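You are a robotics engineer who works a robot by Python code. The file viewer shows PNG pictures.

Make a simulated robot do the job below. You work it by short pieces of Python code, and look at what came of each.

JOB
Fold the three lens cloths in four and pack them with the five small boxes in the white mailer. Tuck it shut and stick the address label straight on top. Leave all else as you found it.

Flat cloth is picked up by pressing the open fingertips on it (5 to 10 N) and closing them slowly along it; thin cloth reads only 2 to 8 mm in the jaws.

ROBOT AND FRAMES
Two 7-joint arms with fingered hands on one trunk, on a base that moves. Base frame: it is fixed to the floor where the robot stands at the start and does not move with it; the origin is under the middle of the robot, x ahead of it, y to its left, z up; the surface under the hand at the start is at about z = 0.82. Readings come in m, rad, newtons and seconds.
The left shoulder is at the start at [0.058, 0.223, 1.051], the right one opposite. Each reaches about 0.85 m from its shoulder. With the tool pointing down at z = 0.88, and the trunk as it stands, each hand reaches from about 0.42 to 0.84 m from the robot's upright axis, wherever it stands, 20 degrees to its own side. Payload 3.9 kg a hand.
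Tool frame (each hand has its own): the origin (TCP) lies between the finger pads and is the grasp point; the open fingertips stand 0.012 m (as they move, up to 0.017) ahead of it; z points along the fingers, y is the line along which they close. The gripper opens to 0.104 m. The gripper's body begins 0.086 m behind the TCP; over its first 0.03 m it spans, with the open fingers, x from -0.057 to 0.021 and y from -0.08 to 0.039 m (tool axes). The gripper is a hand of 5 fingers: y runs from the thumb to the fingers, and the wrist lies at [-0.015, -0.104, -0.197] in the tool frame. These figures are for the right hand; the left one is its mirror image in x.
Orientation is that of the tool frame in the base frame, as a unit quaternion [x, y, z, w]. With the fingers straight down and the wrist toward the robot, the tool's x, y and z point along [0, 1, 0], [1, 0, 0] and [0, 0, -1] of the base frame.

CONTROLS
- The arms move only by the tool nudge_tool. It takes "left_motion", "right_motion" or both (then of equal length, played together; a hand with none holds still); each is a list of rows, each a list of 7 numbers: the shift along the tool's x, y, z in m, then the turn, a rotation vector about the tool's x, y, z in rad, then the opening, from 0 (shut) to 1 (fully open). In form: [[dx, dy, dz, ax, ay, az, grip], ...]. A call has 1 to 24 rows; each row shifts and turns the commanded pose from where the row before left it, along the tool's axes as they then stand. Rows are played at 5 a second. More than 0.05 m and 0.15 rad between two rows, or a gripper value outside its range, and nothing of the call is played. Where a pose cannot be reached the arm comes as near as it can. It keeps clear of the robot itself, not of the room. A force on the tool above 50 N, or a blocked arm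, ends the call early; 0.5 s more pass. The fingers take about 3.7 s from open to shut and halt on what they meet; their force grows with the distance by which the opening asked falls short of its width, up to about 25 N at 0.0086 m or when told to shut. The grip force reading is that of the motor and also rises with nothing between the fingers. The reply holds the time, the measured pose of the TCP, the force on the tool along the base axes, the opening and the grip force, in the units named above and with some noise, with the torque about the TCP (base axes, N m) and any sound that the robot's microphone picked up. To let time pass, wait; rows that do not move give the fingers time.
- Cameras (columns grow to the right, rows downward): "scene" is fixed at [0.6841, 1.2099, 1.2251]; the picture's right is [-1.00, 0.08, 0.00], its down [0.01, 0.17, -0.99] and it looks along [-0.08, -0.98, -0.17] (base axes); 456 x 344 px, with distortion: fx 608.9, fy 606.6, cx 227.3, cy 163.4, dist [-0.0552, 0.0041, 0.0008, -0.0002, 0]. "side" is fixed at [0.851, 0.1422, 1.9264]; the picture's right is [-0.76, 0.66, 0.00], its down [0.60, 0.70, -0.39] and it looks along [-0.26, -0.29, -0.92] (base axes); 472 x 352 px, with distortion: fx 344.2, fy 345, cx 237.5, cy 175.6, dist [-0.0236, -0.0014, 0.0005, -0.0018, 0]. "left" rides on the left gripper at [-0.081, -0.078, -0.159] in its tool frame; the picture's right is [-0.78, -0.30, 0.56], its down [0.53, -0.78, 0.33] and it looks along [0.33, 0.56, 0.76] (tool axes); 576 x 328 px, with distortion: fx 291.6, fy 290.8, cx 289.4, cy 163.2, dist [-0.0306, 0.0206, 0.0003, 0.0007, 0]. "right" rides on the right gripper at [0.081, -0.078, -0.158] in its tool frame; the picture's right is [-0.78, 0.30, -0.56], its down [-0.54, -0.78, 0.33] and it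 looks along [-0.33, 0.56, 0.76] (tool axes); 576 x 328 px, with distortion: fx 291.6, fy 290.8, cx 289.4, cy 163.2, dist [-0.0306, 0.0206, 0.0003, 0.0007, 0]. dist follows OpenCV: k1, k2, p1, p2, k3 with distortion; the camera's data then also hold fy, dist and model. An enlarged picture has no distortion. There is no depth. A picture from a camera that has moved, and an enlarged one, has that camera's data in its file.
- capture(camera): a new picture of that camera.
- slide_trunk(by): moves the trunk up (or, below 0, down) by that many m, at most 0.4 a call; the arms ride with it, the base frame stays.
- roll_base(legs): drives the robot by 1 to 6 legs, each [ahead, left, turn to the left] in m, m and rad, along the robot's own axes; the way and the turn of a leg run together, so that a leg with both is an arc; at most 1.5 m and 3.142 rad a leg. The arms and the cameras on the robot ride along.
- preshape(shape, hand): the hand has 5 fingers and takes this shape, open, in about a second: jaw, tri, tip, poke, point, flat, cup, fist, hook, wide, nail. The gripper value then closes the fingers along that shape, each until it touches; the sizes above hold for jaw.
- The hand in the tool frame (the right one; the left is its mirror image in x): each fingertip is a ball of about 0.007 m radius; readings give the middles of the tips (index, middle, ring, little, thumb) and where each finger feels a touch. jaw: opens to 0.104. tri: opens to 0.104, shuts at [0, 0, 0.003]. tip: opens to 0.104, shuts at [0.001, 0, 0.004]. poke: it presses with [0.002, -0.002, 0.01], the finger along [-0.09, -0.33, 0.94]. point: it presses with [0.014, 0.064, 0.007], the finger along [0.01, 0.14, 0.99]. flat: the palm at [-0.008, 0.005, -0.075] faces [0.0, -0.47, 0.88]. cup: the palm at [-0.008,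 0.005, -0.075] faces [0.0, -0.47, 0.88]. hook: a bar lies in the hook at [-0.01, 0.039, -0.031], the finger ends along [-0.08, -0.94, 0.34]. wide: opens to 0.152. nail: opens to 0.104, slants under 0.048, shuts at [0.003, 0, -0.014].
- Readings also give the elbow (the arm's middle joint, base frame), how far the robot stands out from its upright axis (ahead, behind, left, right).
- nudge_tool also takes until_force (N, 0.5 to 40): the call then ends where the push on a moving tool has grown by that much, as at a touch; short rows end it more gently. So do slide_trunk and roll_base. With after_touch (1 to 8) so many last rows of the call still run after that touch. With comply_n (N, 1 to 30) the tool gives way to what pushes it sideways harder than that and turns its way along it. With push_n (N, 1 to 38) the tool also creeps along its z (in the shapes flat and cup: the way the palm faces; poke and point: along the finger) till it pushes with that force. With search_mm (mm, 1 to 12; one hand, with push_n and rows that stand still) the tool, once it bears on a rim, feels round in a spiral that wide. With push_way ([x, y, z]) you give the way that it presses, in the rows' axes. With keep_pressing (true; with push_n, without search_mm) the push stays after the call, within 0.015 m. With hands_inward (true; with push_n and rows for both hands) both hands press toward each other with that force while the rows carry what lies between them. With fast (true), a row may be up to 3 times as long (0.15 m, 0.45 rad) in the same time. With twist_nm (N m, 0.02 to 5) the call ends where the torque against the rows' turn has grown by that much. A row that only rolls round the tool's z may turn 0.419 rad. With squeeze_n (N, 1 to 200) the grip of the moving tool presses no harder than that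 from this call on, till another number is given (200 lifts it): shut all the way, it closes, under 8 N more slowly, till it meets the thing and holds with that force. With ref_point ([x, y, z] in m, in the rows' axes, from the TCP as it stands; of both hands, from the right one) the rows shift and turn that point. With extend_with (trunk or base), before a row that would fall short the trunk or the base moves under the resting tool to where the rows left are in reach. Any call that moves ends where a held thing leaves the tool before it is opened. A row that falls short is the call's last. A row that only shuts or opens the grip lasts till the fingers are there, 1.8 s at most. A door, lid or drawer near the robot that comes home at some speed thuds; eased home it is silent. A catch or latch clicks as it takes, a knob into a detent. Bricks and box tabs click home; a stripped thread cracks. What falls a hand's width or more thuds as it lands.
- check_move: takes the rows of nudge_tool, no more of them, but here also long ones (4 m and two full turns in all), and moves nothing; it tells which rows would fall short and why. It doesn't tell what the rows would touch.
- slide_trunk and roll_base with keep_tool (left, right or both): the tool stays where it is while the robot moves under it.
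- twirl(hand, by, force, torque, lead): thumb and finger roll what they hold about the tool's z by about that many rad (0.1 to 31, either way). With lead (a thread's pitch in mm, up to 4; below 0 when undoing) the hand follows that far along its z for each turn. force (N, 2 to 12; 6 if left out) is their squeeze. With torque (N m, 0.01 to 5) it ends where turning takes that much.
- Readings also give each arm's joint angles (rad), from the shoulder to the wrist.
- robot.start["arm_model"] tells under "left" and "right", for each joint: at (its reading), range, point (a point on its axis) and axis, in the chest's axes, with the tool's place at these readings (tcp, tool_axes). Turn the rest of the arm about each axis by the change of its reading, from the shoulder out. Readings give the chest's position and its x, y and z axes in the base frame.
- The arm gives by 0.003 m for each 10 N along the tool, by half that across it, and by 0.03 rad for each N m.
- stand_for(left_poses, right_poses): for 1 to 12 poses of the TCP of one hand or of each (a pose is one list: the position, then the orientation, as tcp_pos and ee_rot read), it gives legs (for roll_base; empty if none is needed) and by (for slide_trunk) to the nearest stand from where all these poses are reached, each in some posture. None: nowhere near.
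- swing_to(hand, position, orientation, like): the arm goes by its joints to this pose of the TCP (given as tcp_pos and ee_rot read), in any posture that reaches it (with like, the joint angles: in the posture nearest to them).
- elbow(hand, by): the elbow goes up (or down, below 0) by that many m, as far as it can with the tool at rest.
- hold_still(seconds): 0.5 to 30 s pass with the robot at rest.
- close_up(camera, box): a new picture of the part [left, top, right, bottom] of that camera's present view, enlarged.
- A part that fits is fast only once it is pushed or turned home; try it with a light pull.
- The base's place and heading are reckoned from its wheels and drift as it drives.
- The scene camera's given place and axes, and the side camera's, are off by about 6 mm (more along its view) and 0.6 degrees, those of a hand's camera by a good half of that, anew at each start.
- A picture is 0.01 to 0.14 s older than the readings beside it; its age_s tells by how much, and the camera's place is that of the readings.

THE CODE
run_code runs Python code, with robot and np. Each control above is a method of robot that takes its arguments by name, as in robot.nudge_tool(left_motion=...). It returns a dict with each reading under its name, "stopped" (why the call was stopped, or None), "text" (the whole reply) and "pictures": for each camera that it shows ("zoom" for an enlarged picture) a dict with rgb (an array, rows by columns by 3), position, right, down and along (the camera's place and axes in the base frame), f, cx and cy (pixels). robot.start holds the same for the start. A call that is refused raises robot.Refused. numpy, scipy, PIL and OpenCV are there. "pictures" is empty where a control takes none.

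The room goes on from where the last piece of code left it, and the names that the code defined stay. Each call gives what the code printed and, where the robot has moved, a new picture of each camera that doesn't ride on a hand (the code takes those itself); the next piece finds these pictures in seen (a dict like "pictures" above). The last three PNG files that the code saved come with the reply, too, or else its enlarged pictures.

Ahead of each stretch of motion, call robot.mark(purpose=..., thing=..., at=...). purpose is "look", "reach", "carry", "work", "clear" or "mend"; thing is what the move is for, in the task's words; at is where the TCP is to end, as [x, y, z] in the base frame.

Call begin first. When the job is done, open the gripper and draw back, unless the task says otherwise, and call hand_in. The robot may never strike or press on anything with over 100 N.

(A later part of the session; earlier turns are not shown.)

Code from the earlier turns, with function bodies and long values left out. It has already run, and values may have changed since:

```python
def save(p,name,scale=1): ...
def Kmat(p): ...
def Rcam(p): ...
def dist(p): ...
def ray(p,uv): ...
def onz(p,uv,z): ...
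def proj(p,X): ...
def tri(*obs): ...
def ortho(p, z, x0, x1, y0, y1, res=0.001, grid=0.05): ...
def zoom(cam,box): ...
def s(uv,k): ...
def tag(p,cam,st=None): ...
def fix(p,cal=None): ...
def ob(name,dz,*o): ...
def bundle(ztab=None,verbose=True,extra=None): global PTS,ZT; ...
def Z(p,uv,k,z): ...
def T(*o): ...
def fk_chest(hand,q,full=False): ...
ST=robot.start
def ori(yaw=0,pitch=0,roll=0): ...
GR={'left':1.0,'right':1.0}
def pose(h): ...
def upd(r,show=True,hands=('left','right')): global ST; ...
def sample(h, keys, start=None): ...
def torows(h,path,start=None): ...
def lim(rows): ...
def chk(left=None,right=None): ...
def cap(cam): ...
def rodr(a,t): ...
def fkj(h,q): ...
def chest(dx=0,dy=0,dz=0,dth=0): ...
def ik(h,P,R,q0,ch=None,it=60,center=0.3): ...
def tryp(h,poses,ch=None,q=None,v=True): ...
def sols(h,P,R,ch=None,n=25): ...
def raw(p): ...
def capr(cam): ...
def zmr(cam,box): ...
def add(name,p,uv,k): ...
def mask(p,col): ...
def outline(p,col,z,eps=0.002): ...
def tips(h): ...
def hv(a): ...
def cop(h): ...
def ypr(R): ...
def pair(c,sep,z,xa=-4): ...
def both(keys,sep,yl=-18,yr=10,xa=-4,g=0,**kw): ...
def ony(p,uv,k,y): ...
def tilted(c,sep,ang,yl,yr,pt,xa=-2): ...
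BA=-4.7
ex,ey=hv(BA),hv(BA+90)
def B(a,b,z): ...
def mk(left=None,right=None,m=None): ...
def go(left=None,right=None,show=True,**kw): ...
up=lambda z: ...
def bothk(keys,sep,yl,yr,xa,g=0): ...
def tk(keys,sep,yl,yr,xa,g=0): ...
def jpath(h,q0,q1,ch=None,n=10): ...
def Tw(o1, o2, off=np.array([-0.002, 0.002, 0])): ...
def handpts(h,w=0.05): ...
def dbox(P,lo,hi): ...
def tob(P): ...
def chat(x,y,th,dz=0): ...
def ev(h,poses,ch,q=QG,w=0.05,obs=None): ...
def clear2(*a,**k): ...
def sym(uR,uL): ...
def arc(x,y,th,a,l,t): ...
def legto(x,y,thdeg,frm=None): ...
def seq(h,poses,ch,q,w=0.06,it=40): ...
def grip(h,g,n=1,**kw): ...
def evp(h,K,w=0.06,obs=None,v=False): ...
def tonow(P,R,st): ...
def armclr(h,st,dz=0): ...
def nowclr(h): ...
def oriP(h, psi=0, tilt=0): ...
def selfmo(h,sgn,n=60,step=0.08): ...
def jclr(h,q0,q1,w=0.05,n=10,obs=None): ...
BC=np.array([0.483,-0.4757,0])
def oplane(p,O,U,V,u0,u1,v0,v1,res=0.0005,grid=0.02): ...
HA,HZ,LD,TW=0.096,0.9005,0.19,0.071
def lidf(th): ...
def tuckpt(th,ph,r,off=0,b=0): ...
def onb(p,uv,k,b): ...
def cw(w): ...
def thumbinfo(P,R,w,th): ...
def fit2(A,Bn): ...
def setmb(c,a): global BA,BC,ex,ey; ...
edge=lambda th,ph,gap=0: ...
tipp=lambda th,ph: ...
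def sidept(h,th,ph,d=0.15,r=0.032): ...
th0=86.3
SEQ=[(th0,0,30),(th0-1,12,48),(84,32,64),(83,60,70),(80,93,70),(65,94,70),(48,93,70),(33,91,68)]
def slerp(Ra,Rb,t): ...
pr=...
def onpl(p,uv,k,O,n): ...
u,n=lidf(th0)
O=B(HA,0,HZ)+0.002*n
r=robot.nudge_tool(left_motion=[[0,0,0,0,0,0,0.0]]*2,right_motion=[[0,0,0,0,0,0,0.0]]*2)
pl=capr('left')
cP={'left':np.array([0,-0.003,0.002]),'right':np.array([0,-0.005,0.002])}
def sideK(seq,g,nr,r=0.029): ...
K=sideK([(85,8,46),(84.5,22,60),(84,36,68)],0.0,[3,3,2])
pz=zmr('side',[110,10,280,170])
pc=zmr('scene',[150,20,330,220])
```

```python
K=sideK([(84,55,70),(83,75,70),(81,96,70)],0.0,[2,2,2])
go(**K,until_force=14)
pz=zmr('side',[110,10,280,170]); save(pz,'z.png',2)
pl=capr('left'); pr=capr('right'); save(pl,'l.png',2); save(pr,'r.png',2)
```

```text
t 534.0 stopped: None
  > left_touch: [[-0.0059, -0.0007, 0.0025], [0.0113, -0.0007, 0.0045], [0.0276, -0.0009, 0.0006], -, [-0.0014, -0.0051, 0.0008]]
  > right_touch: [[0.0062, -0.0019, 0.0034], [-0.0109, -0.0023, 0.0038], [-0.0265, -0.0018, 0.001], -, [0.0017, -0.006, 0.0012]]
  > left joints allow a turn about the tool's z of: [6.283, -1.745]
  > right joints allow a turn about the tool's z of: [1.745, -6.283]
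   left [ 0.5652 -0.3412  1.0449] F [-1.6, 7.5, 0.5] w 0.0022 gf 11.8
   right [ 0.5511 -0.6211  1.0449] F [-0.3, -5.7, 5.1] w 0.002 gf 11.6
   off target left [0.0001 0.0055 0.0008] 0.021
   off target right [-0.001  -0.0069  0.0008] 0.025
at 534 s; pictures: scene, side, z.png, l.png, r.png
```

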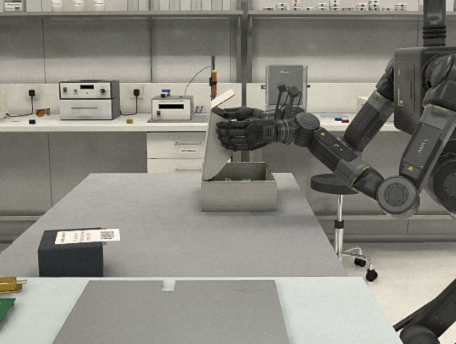

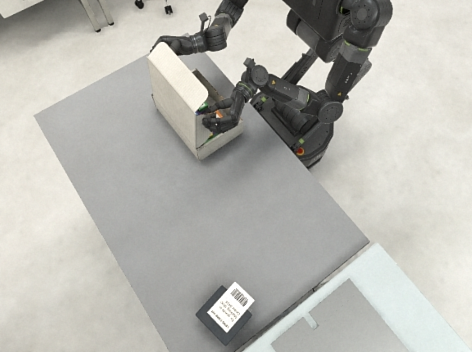

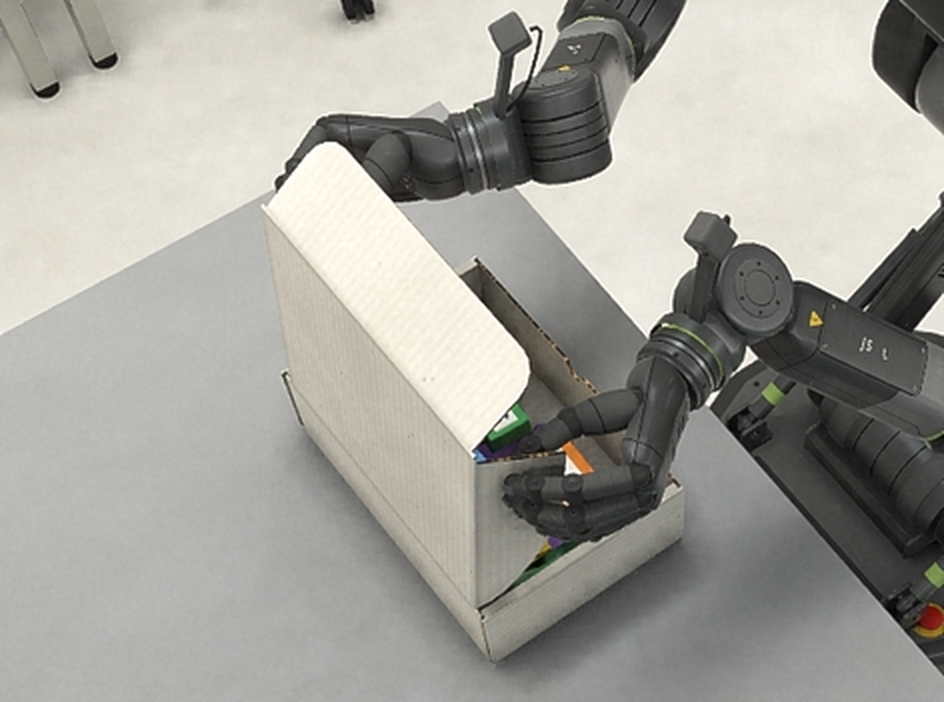

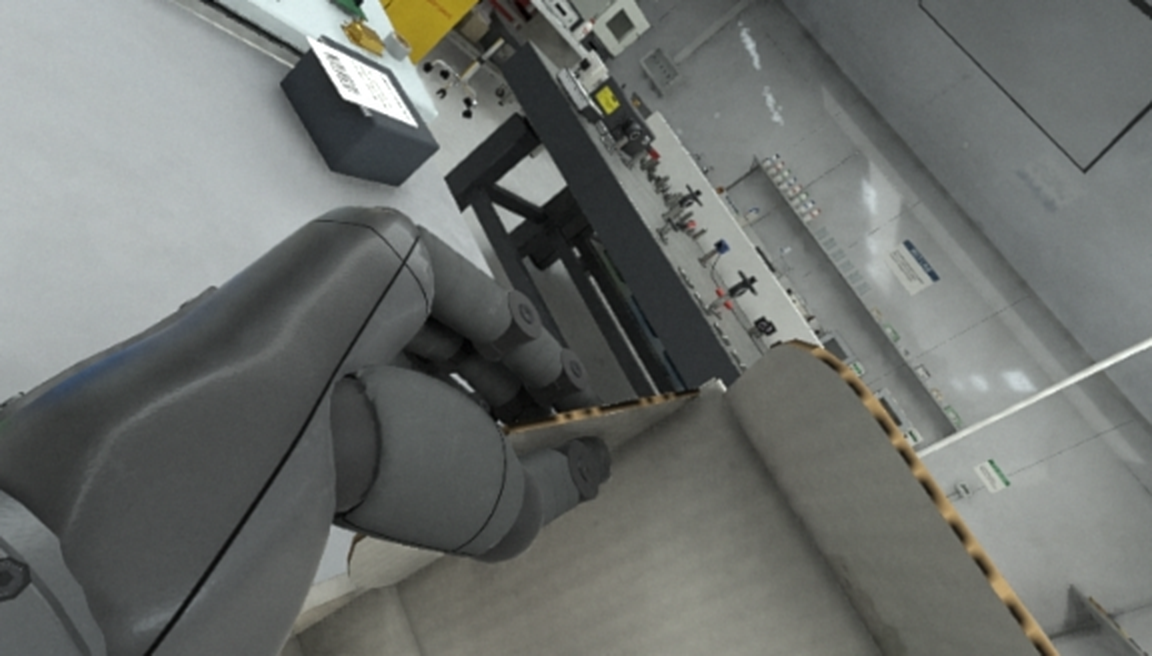

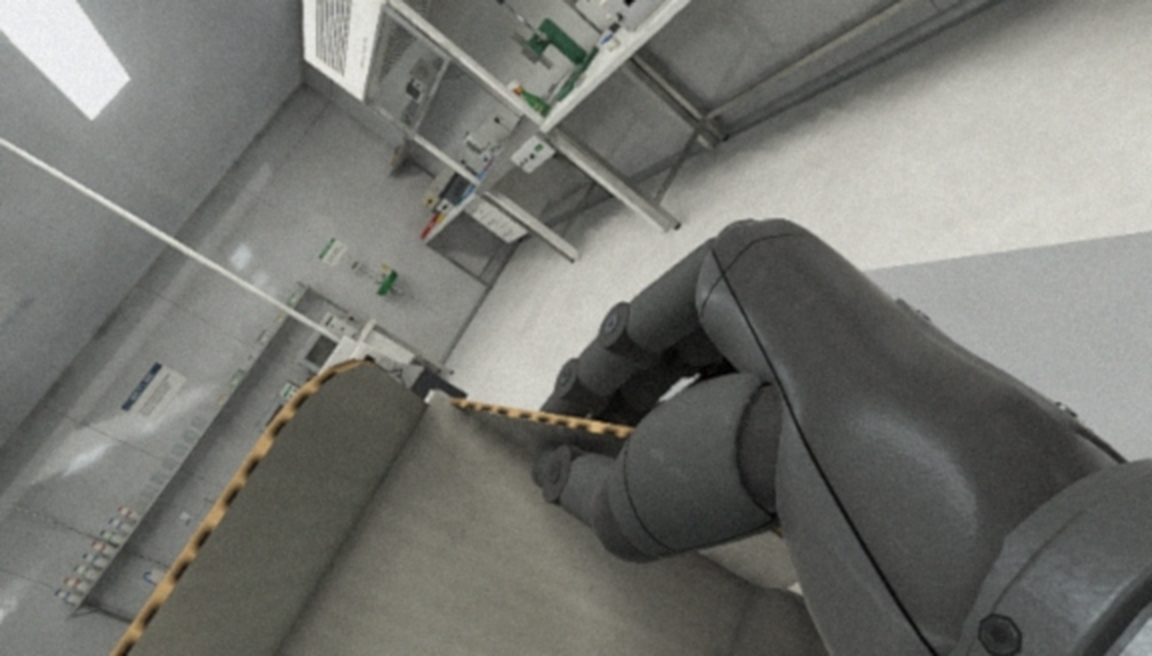

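```python
for h in cP:
    p,R_=pose(h); print(h,tob(p+R_@cP[h]).round(4))
c1=Z(pz,(474,458),2,1.083); c2=Z(pz,(565,453),2,1.048); print(tob(c1).round(4),tob(c2).round(4))
K=sideK([(75,98,70),(66,98,70)],0.0,[2,2])
go(**K,until_force=12)
for h in cP:
    p,R_=pose(h); print(h,tob(p+R_@cP[h]).round(4))
pz=zmr('side',[140,40,260,170]); save(pz,'z.png',2)
pc=zmr('scene',[150,20,330,220]); save(pc,'c.png',2)
pr=capr('right'); save(pr,'r.png',2)
```

```text
left [[0.0439 0.135  1.0449]]
right [[ 0.0436 -0.1364  1.0449]]
[[0.0733 0.1311 1.083 ]] [[0.0116 0.1453 1.048 ]]
t 536.1 stopped: None
  > left_touch: [[-0.0049, 0.0013, 0.0055], [0.007, 0.0025, 0.0081], [0.0267, -0.001, 0.0011], -, [-0.0014, -0.0038, -0.0004]]
  > right_touch: [[0.0059, -0.0011, 0.0052], [-0.0082, -0.001, 0.0075], [-0.0279, -0.0012, 0.0034], -, [-0.0016, -0.0057, 0.0003]]
  > left joints allow a turn about the tool's z of: [6.109, -1.571]
  > right joints allow a turn about the tool's z of: [1.571, -6.283]
   left [ 0.5292 -0.3445  1.0267] F [0.7, 10.2, 1.0] w 0.0013 gf 11.3
   right [ 0.5156 -0.6138  1.0281] F [-2.5, -9.9, 8.8] w 0.0021 gf 11.7
   off target right [-0.0013 -0.0024  0.0022] 0.015
left [[0.0081 0.1298 1.0267]]
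right [[ 0.0076 -0.131   1.0281]]
at 536 s; pictures: scene, side, z.png, c.png, r.png
```

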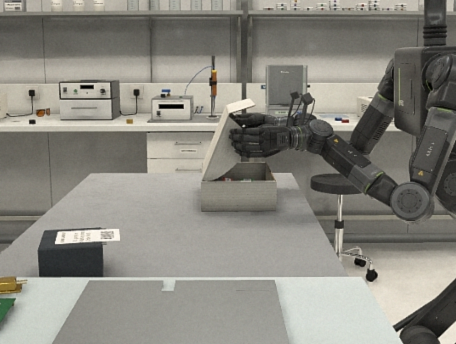

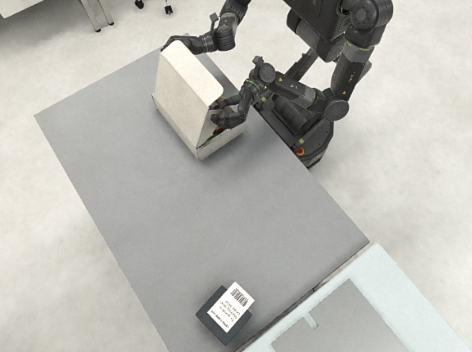

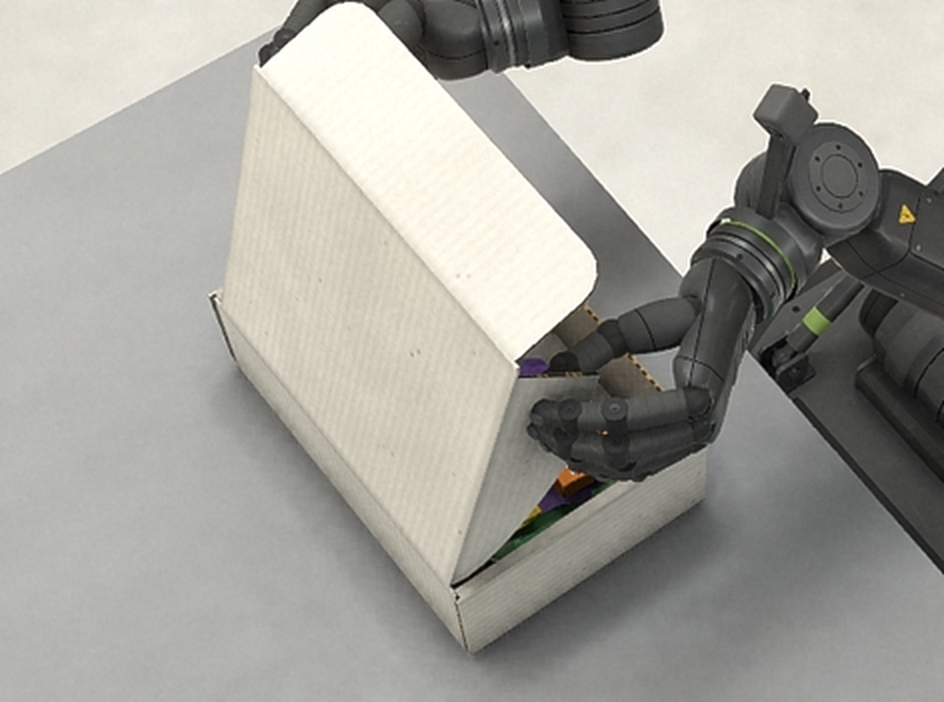

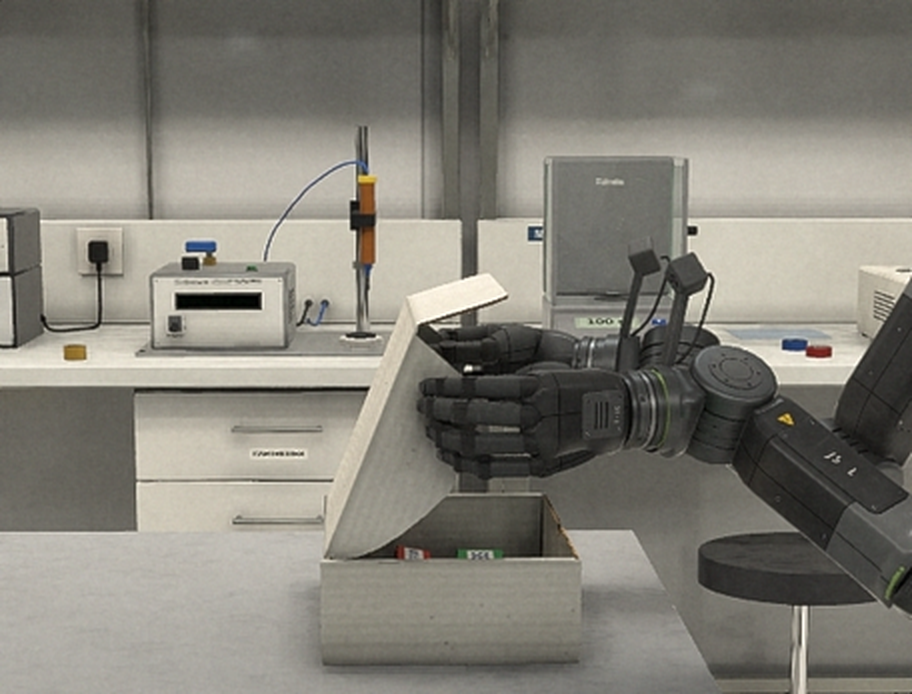

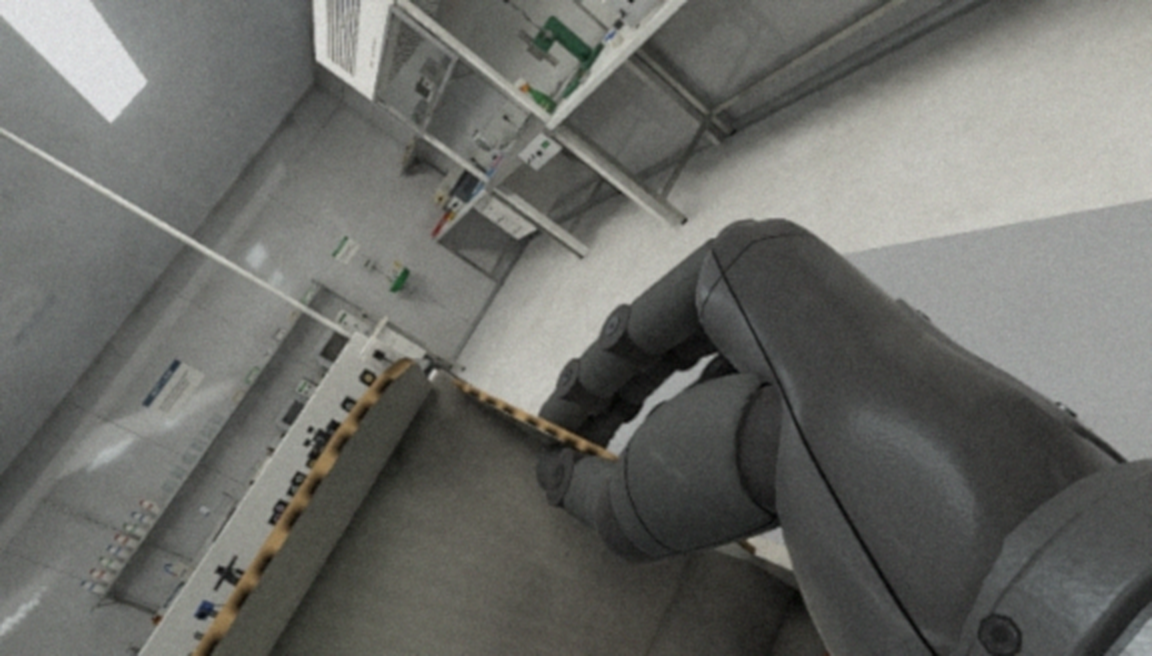

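```python
z1=zmr('right',[300,200,480,328]); save(np.clip(z1['rgb'].astype(float)*1.8,0,255).astype('u1'),'z1.png',2)
z2=zmr('scene',[195,135,275,195]); save(z2,'z2.png',2)
z3=zmr('left',[120,220,320,328]); save(np.clip(z3['rgb'].astype(float)*1.5,0,255).astype('u1'),'z3.png',2)
```

```text
at 536 s; pictures: z1.png, z2.png, z3.png
```

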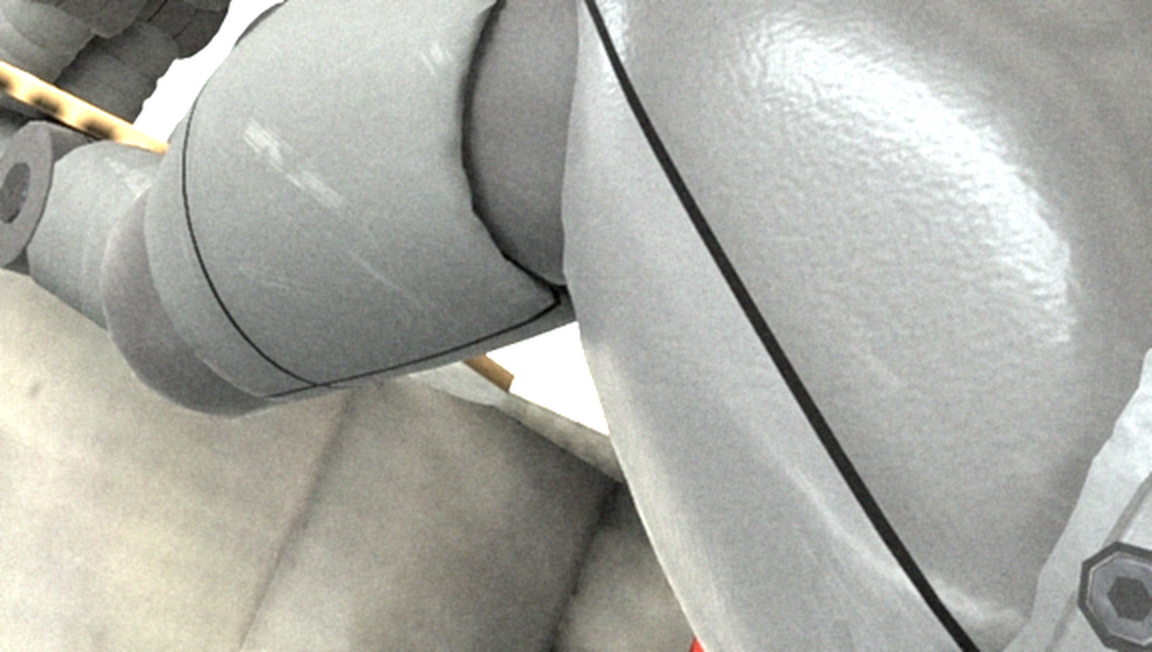

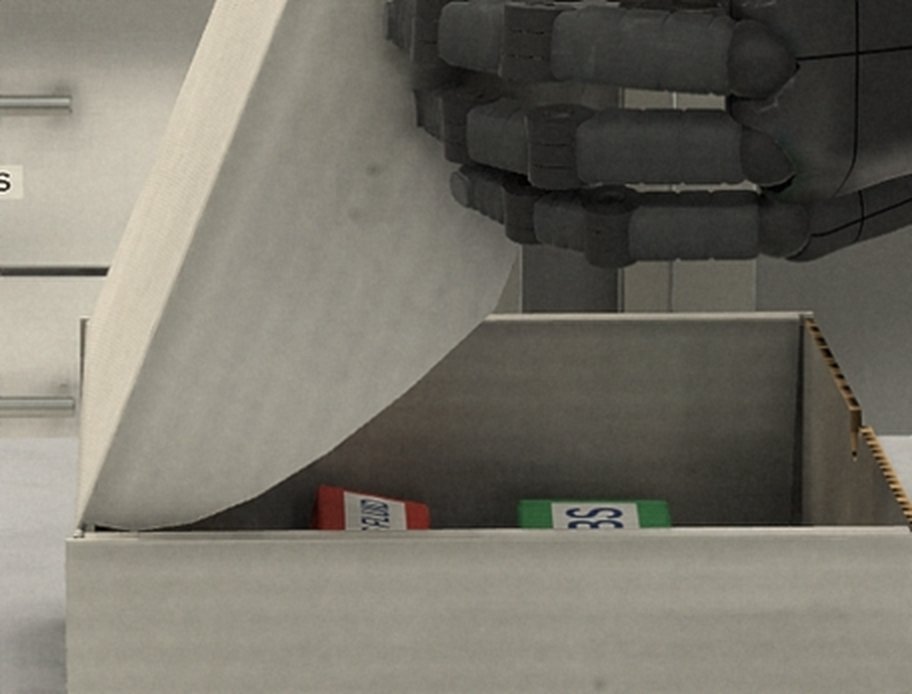

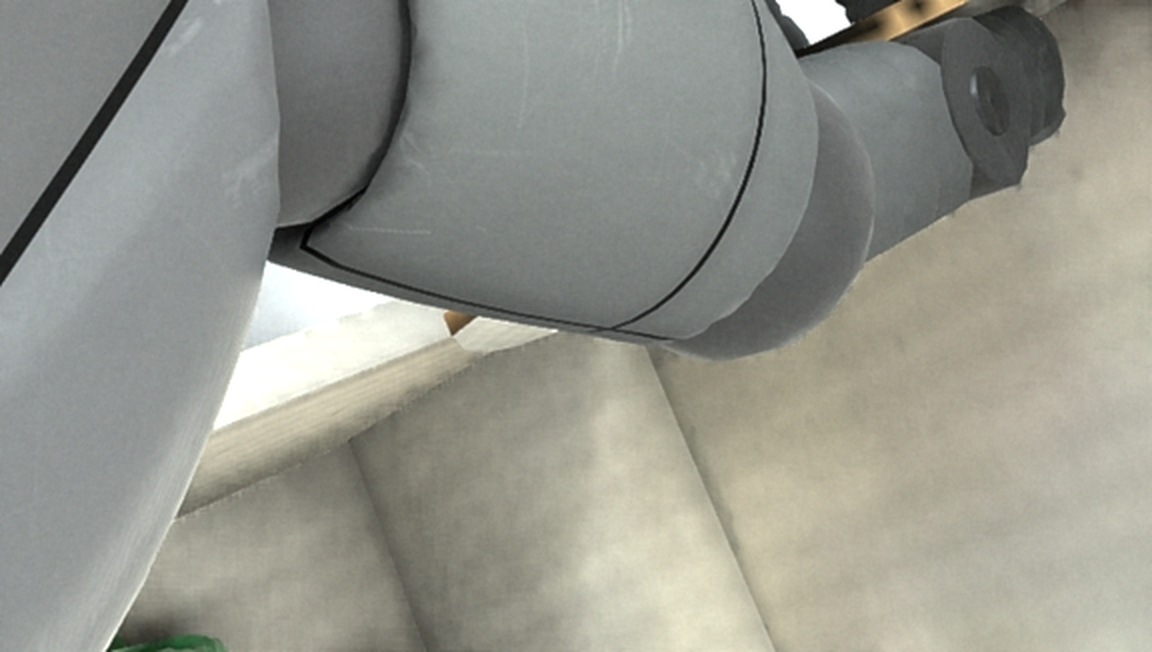

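```python
for n_,uv,b in [('hinge',(327,557),0.135),('crease',(417,323),0.133),('top',(508,297),0.11)]: print(n_,onb(pc,uv,2,b).round(4))
th=66.5; u,n=lidf(th); O=B(HA,0,HZ)
for nm,uv,d,w in [('crease top',(519,378),0.183,0),('corner',(598,376),0.158,0.07),('hinge',(453,583),0.0,0)]:
    z=(O+d*u+w*n)[2]; print(nm,tob(Z(pz,uv,2,z)).round(4),tob(O+d*u+w*n).round(4))
print('wall inner top',tob(Z(pz,(500,560),2,0.901)).round(4),'outer',tob(Z(pz,(462,597),2,0.901)).round(4))
pl=capr('left'); save(pl,'l.png',2)
for nm,p_,uv,d,w in [('R edge0',pr,(452,381),0.183,0.003),('R edge1',pr,(612,457),0.165,0.05)]:
    # on the plane through the flap's top edge, normal to the flap
    e0=O+0.184*u; e1=O+0.158*u+0.07*n; nn=np.cross(e1-e0,ey); X=onpl(p_,uv,2,e0,nn); print(nm,tob(X).round(4),'w',round((X-O)@n,4))
```

```text
hinge [0.0968 0.135  0.8999]
crease [0.0286 0.133  1.0766]
top [-0.0409  0.11    1.0938]
crease top [[0.0295 0.1347 1.0683]] [[0.023  0.     1.0683]]
corner [[-0.024   0.1321  1.0175]] [[-0.0312 -0.      1.0175]]
hinge [[0.0958 0.1339 0.9005]] [[ 0.096  -0.      0.9005]]
wall inner top [[0.0633 0.1389 0.901 ]] outer [[0.097  0.1456 0.901 ]]
R edge0 [[ 0.0223 -0.1331  1.0689]] w 0.0004
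R edge1 [[-0.0214 -0.1338  1.0269]] w 0.0573
at 536 s; pictures: l.png
```

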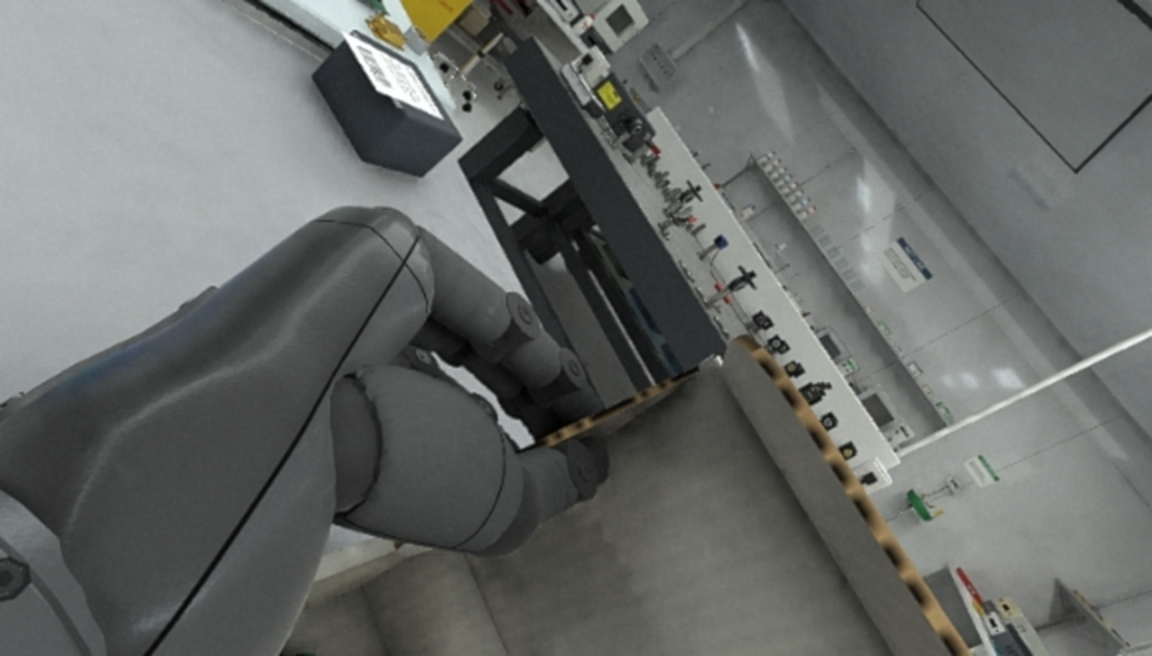

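```python
def sideK(seq,g,nr,r=0.029,dd={'left':0.15,'right':0.152}):
    return {h:[(k,sidept(h,t,f,d=dd[h],r=r)-oriP(h,ps)@cP[h],oriP(h,ps),g) for k,(t,f,ps) in zip(nr,seq)] for h in ('left','right')}
K=sideK([(65,102,71),(57,102,71),(49,101,71)],0.0,[1,2,2])
go(**K,until_force=9)
for h in cP:
    p,R_=pose(h); print(h,tob(p+R_@cP[h]).round(4))
pz=zmr('side',[140,40,260,170]); save(pz,'z.png',2)
pc=zmr('scene',[170,80,310,220]); save(pc,'c.png',2)
pr=capr('right'); save(np.clip(pr['rgb'].astype(float)*1.5,0,255).astype('u1'),'r.png',2)
```

```text
t 538.5 stopped: None
  > left_touch: [[-0.0064, 0.0009, 0.0052], [0.0022, 0.0032, 0.0114], -, -, [-0.0021, -0.0141, -0.0222]]
  > right_touch: [[0.0065, 0.0003, 0.0048], [-0.0019, 0.0023, 0.011], [-0.0276, -0.0024, 0.0031], -, [0.0009, -0.0151, -0.0219]]
  > left joints allow a turn about the tool's z of: [6.109, -1.571]
  > right joints allow a turn about the tool's z of: [1.571, -6.283]
   left [ 0.497  -0.3445  0.9944] F [0.1, 11.5, 0.2] w 0.0032 gf 12.5
   right [ 0.4826 -0.6092  0.9975] F [-1.9, -11.5, 7.0] w 0.0034 gf 12.3
left [[-0.024   0.1282  0.9944]]
right [[-0.0255 -0.1281  0.9975]]
at 539 s; pictures: scene, side, z.png, c.png, r.png
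```

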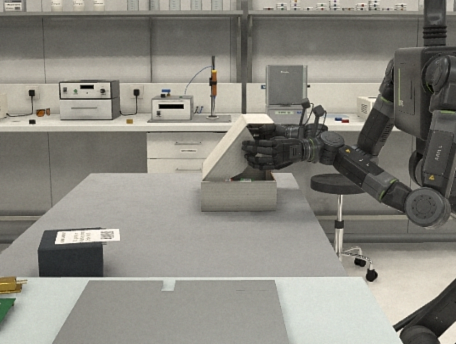

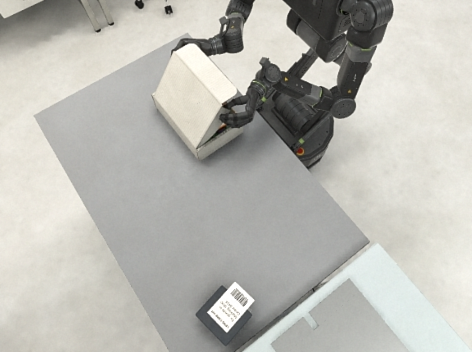

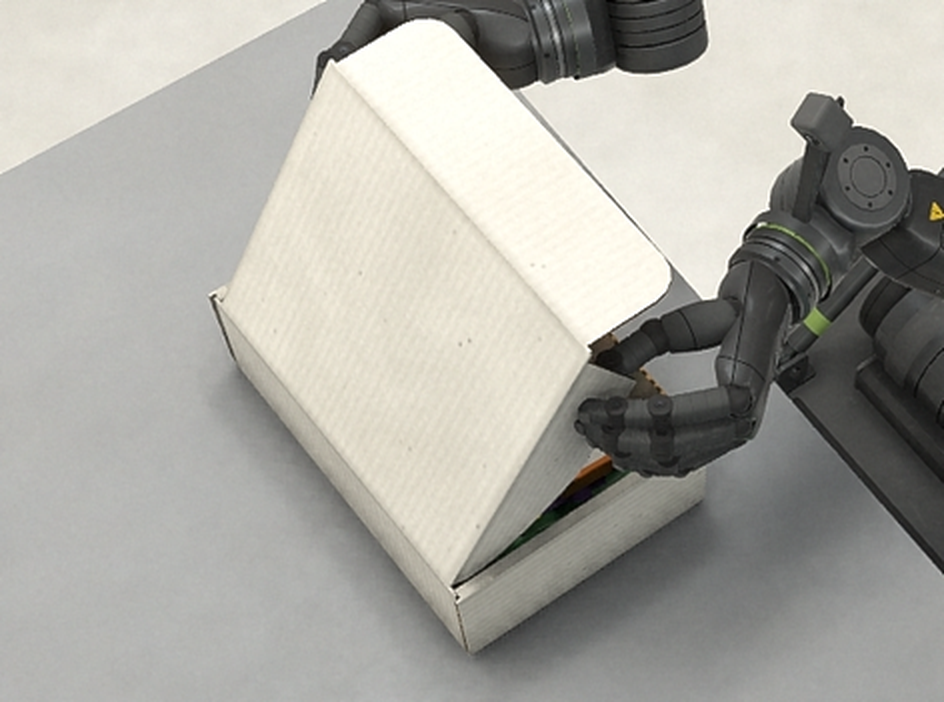

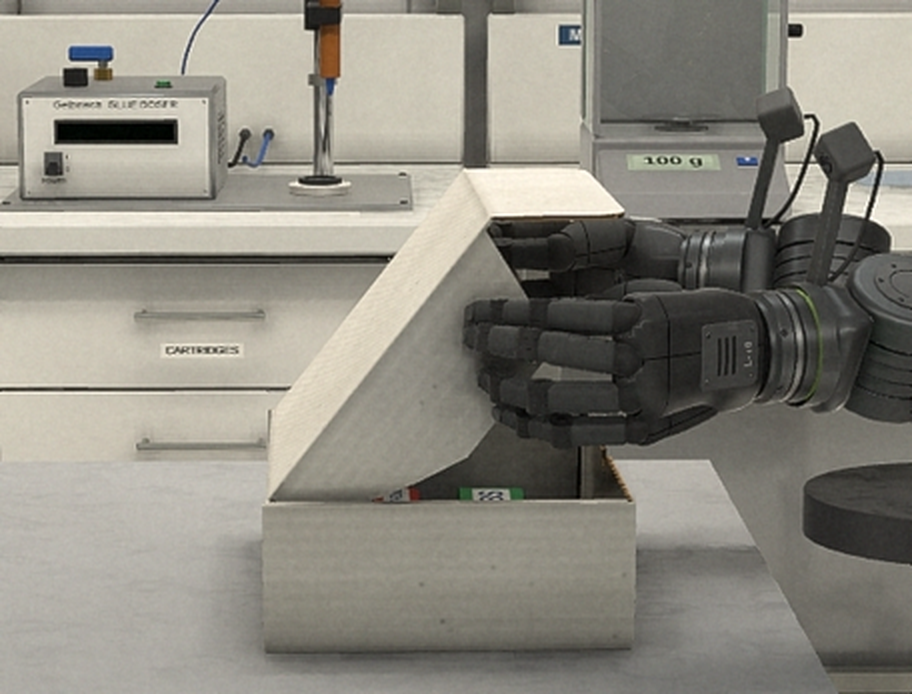

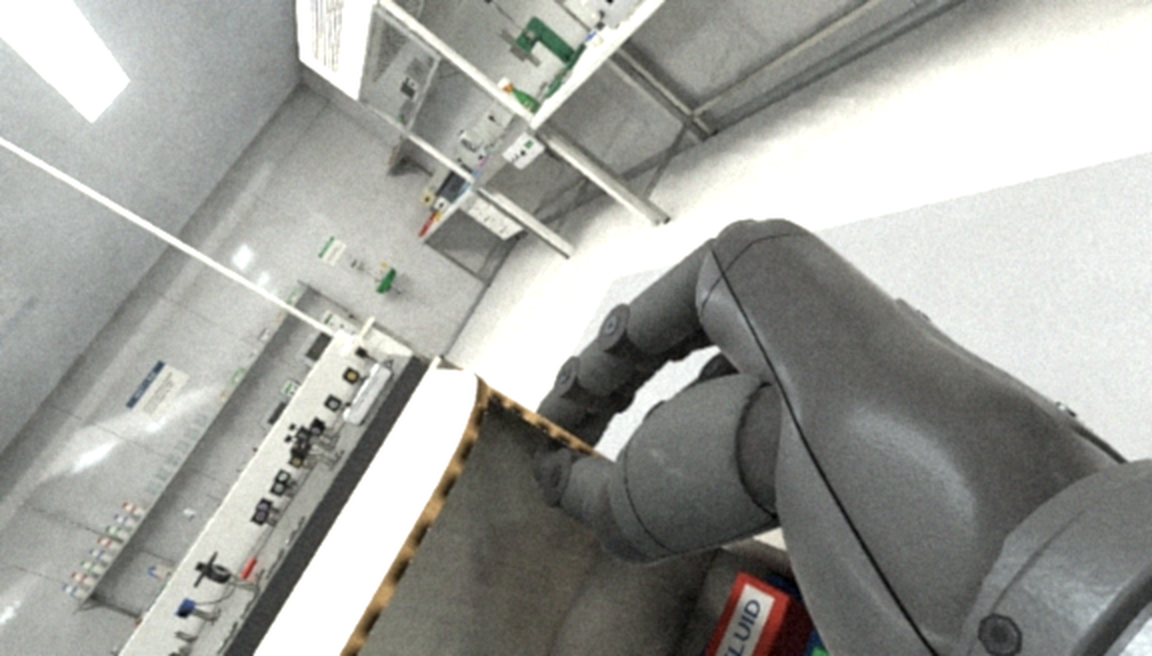

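```python
K=sideK([(40,99,73),(30.5,97,73)],0.0,[2,2])
r=chk(**K)
if 'every row is in reach' in r['text']: go(**K,until_force=9)
for h in cP:
    p,R_=pose(h); print(h,tob(p+R_@cP[h]).round(4),ST[h+'_joint angles'],ST[h+'_elbow'])
pz=zmr('side',[140,40,260,170]); save(pz,'z.png',2)
pc=zmr('scene',[170,80,310,220]); save(pc,'c.png',2)
pr=capr('right'); save(np.clip(pr['rgb'].astype(float)*1.3,0,255).astype('u1'),'r.png',2)
```

```text
rows left 4 max step 0.013 turn 0.015
  rows right 4 max step 0.013 turn 0.016
every row is in reach
left fingertips at the last pose, as now bent (base frame): [[0.48, -0.346, 0.958], [0.481, -0.346, 0.945], [0.475, -0.345, 0.924], [0.468, -0.332, 0.908], [0.472, -0.359, 0.954]]
right fingertips at the last pose, as now bent (base frame): [[0.464, -0.605, 0.956], [0.466, -0.606, 0.943], [0.461, -0.605, 0.922], [0.449, -0.616, 0.907], [0.458, -0.591, 0.95]]
t 541.1 stopped: None
  > left_touch: [[-0.0066, 0.0007, 0.0051], [0.0102, -0.0008, 0.0077], -, -, [-0.0013, -0.0055, 0.0002]]
  > right_touch: [[0.0076, -0.0008, 0.0051], [-0.008, -0.0001, 0.0084], -, -, [0.0012, -0.0136, -0.0203]]
  > left joints allow a turn about the tool's z of: [4.887, -1.745]
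  > right joints allow a turn about the tool's z of: [1.745, -6.109]
   left [ 0.4724 -0.3445  0.9532] F [-0.9, 6.4, 0.6] w 0.0008 gf 12.0
   right [ 0.4574 -0.606   0.9514] F [-2.9, -5.5, 6.0] w 0.0022 gf 12.4
   off target left [-0.0007 -0.002   0.0014] 0.015
   off target right [-0.0009  0.0028 -0.0014] 0.009
left [[-0.0485  0.1269  0.9532]] [0.14, 0.264, -0.627, 2.004, -1.122, -1.124, 2.766] [0.047, -0.166, 0.853]
right [[-0.0507 -0.1262  0.9514]] [0.265, 0.269, -0.798, 1.944, -1.08, -1.22, 2.794] [0.033, -0.761, 0.86]
at 541 s; pictures: scene, side, z.png, c.png, r.png
```

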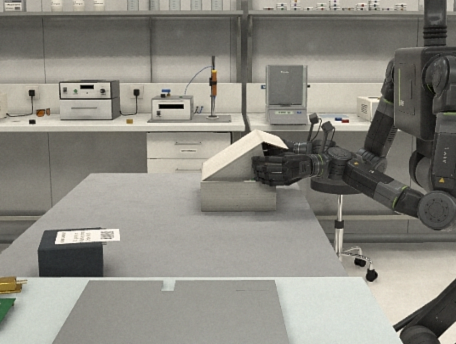

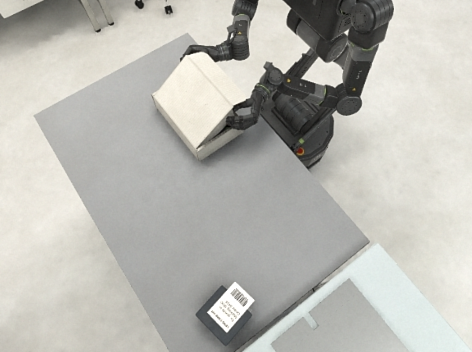

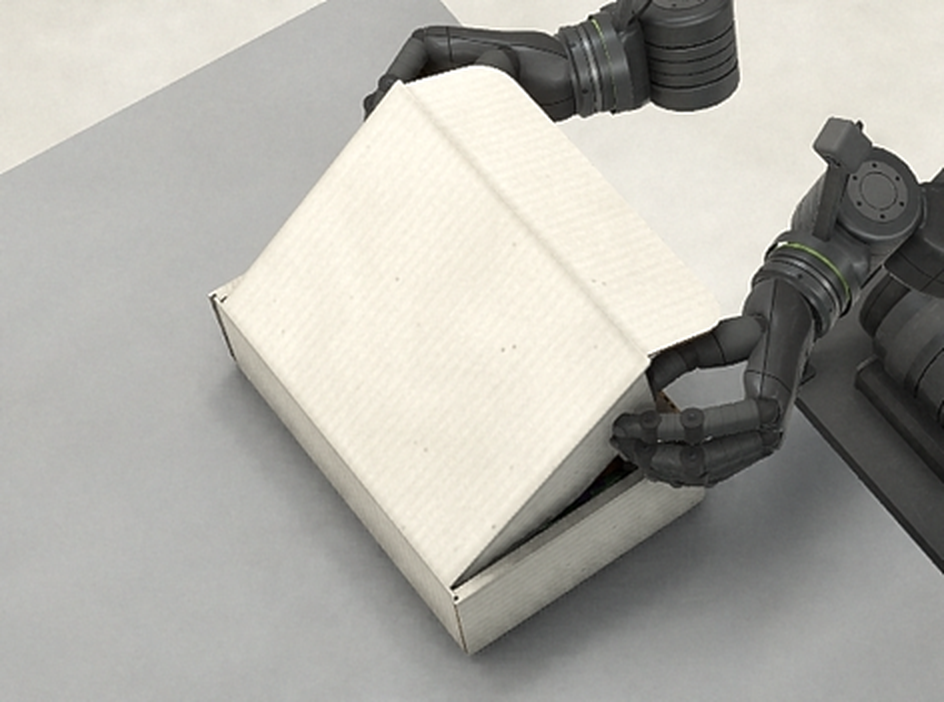

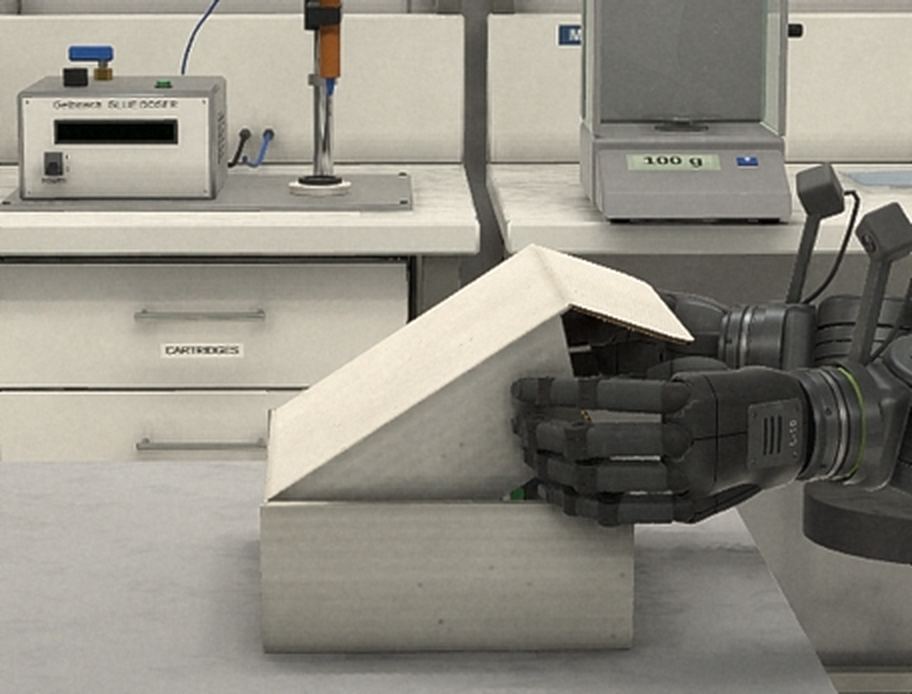

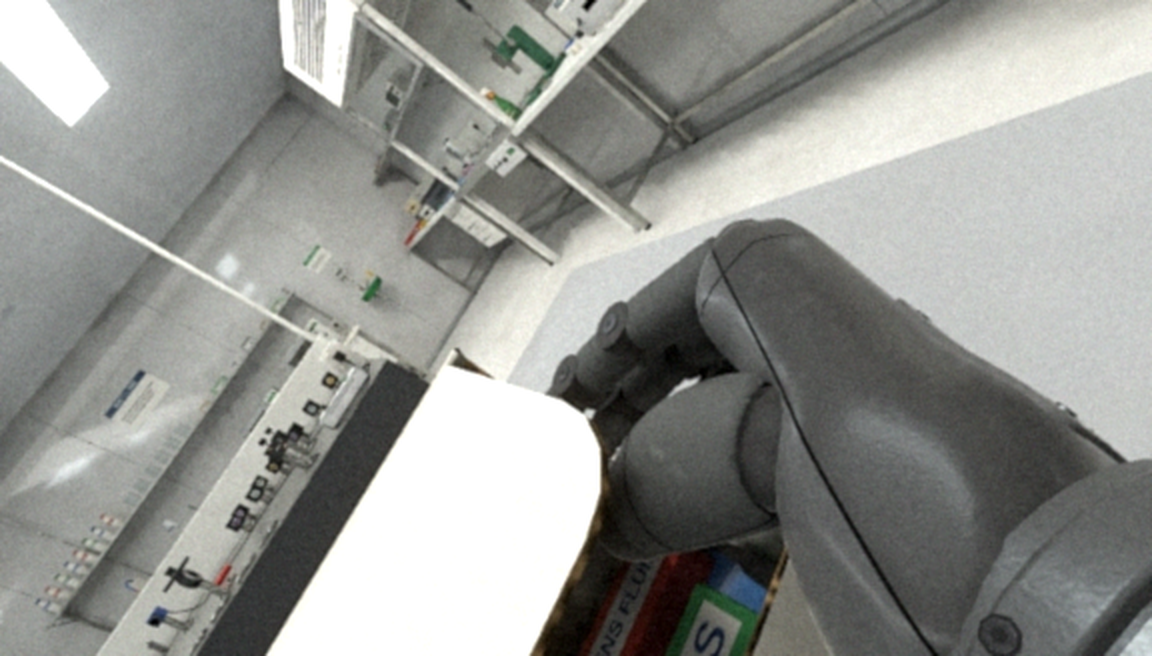

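```python
robot.mark(purpose='clear',thing='side flaps of the white mailer',at=list(B(-0.13,-0.16,0.955)))
K={}
for h,sg in (('left',1),('right',-1)):
    p,R_=pose(h); K[h]=[(1,p+sg*0.009*ey+up(0.002),R_,0.0),(3,p+sg*0.011*ey+up(0.003),R_,0.2)]
go(**K)
pc=zmr('scene',[170,80,310,220]); save(pc,'c.png',2)
pz=zmr('side',[140,40,260,170]); save(pz,'z.png',2)
```

```text
t 543.6 stopped: None
  > left joints allow a turn about the tool's z of: [4.887, -1.92]
  > right joints allow a turn about the tool's z of: [1.745, -6.109]
   left [ 0.4749 -0.3384  0.954 ] F [-0.9, 0.3, -0.2] w 0.019 gf 0.0
   right [ 0.4585 -0.6122  0.952 ] F [-0.8, 1.4, 1.4] w 0.0214 gf 0.0
   off target left [ 0.0019 -0.0049 -0.0022] 0.018
   off target right [ 0.0017  0.0048 -0.0024] 0.02
at 544 s; pictures: scene, side, c.png, z.png
```

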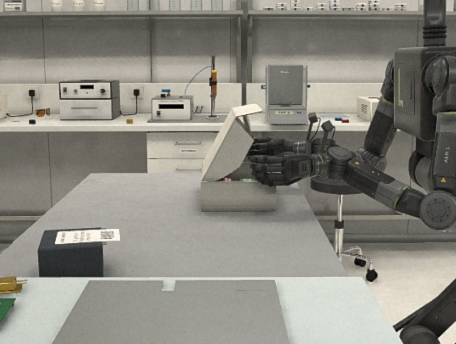

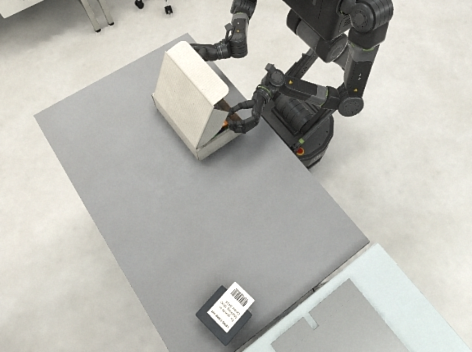

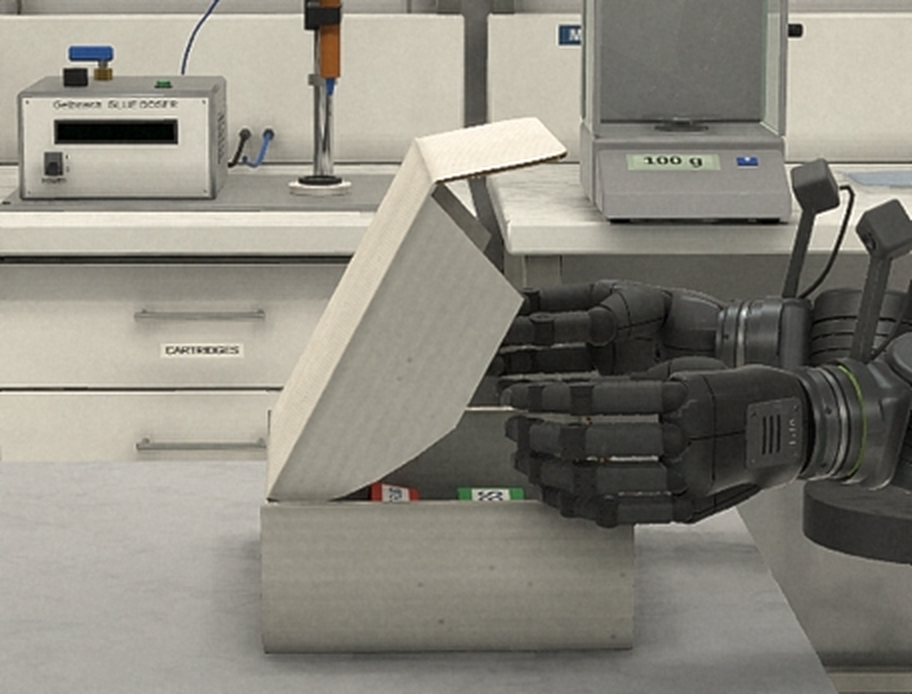

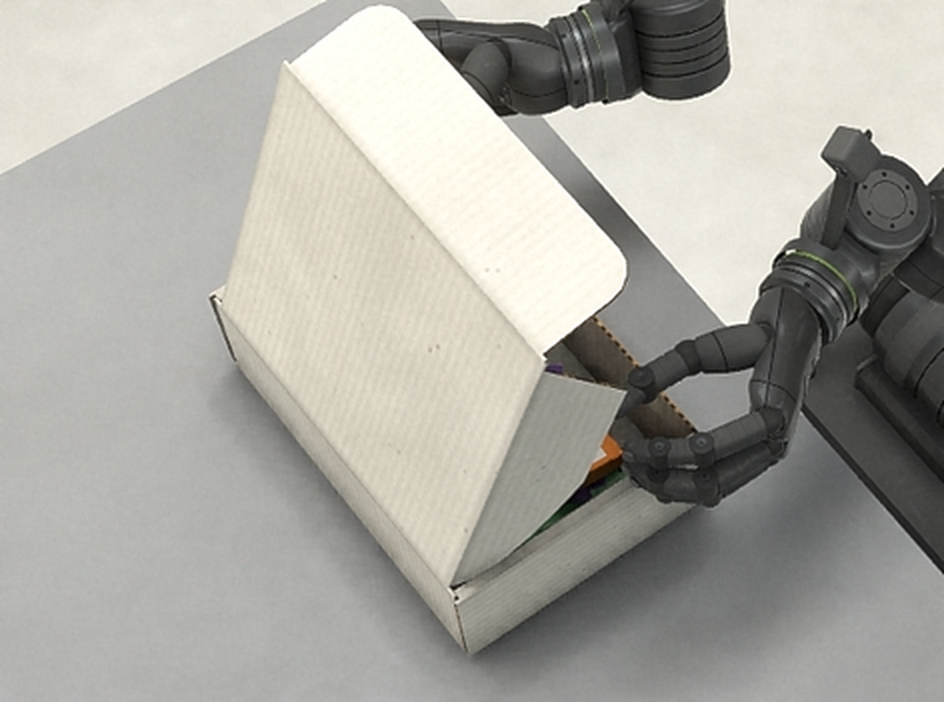

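```python
z1=zmr('side',[188,120,228,160]); save(z1,'z1.png',2)
pl=capr('left'); pr=capr('right')
save(np.clip(pl['rgb'].astype(float)*1.4,0,255).astype('u1'),'l.png',2); save(np.clip(pr['rgb'].astype(float)*1.5,0,255).astype('u1'),'r.png',2)
for n_,uv,b in [('hinge',(269,499),0.135),('crease',(434,183),0.133),('top',(566,155),0.11),('corner',(524,299),0.147),('corner2',(459,426),0.147)]: print(n_,onb(pc,uv,2,b).round(4))
```

```text
hinge [0.0981 0.135  0.8993]
crease [0.0111 0.133  1.0659]
top [-0.0596  0.11    1.0781]
corner [-0.0351  0.147   1.0068]
corner2 [-0.0016  0.147   0.94  ]
at 544 s; pictures: z1.png, l.png, r.png
```

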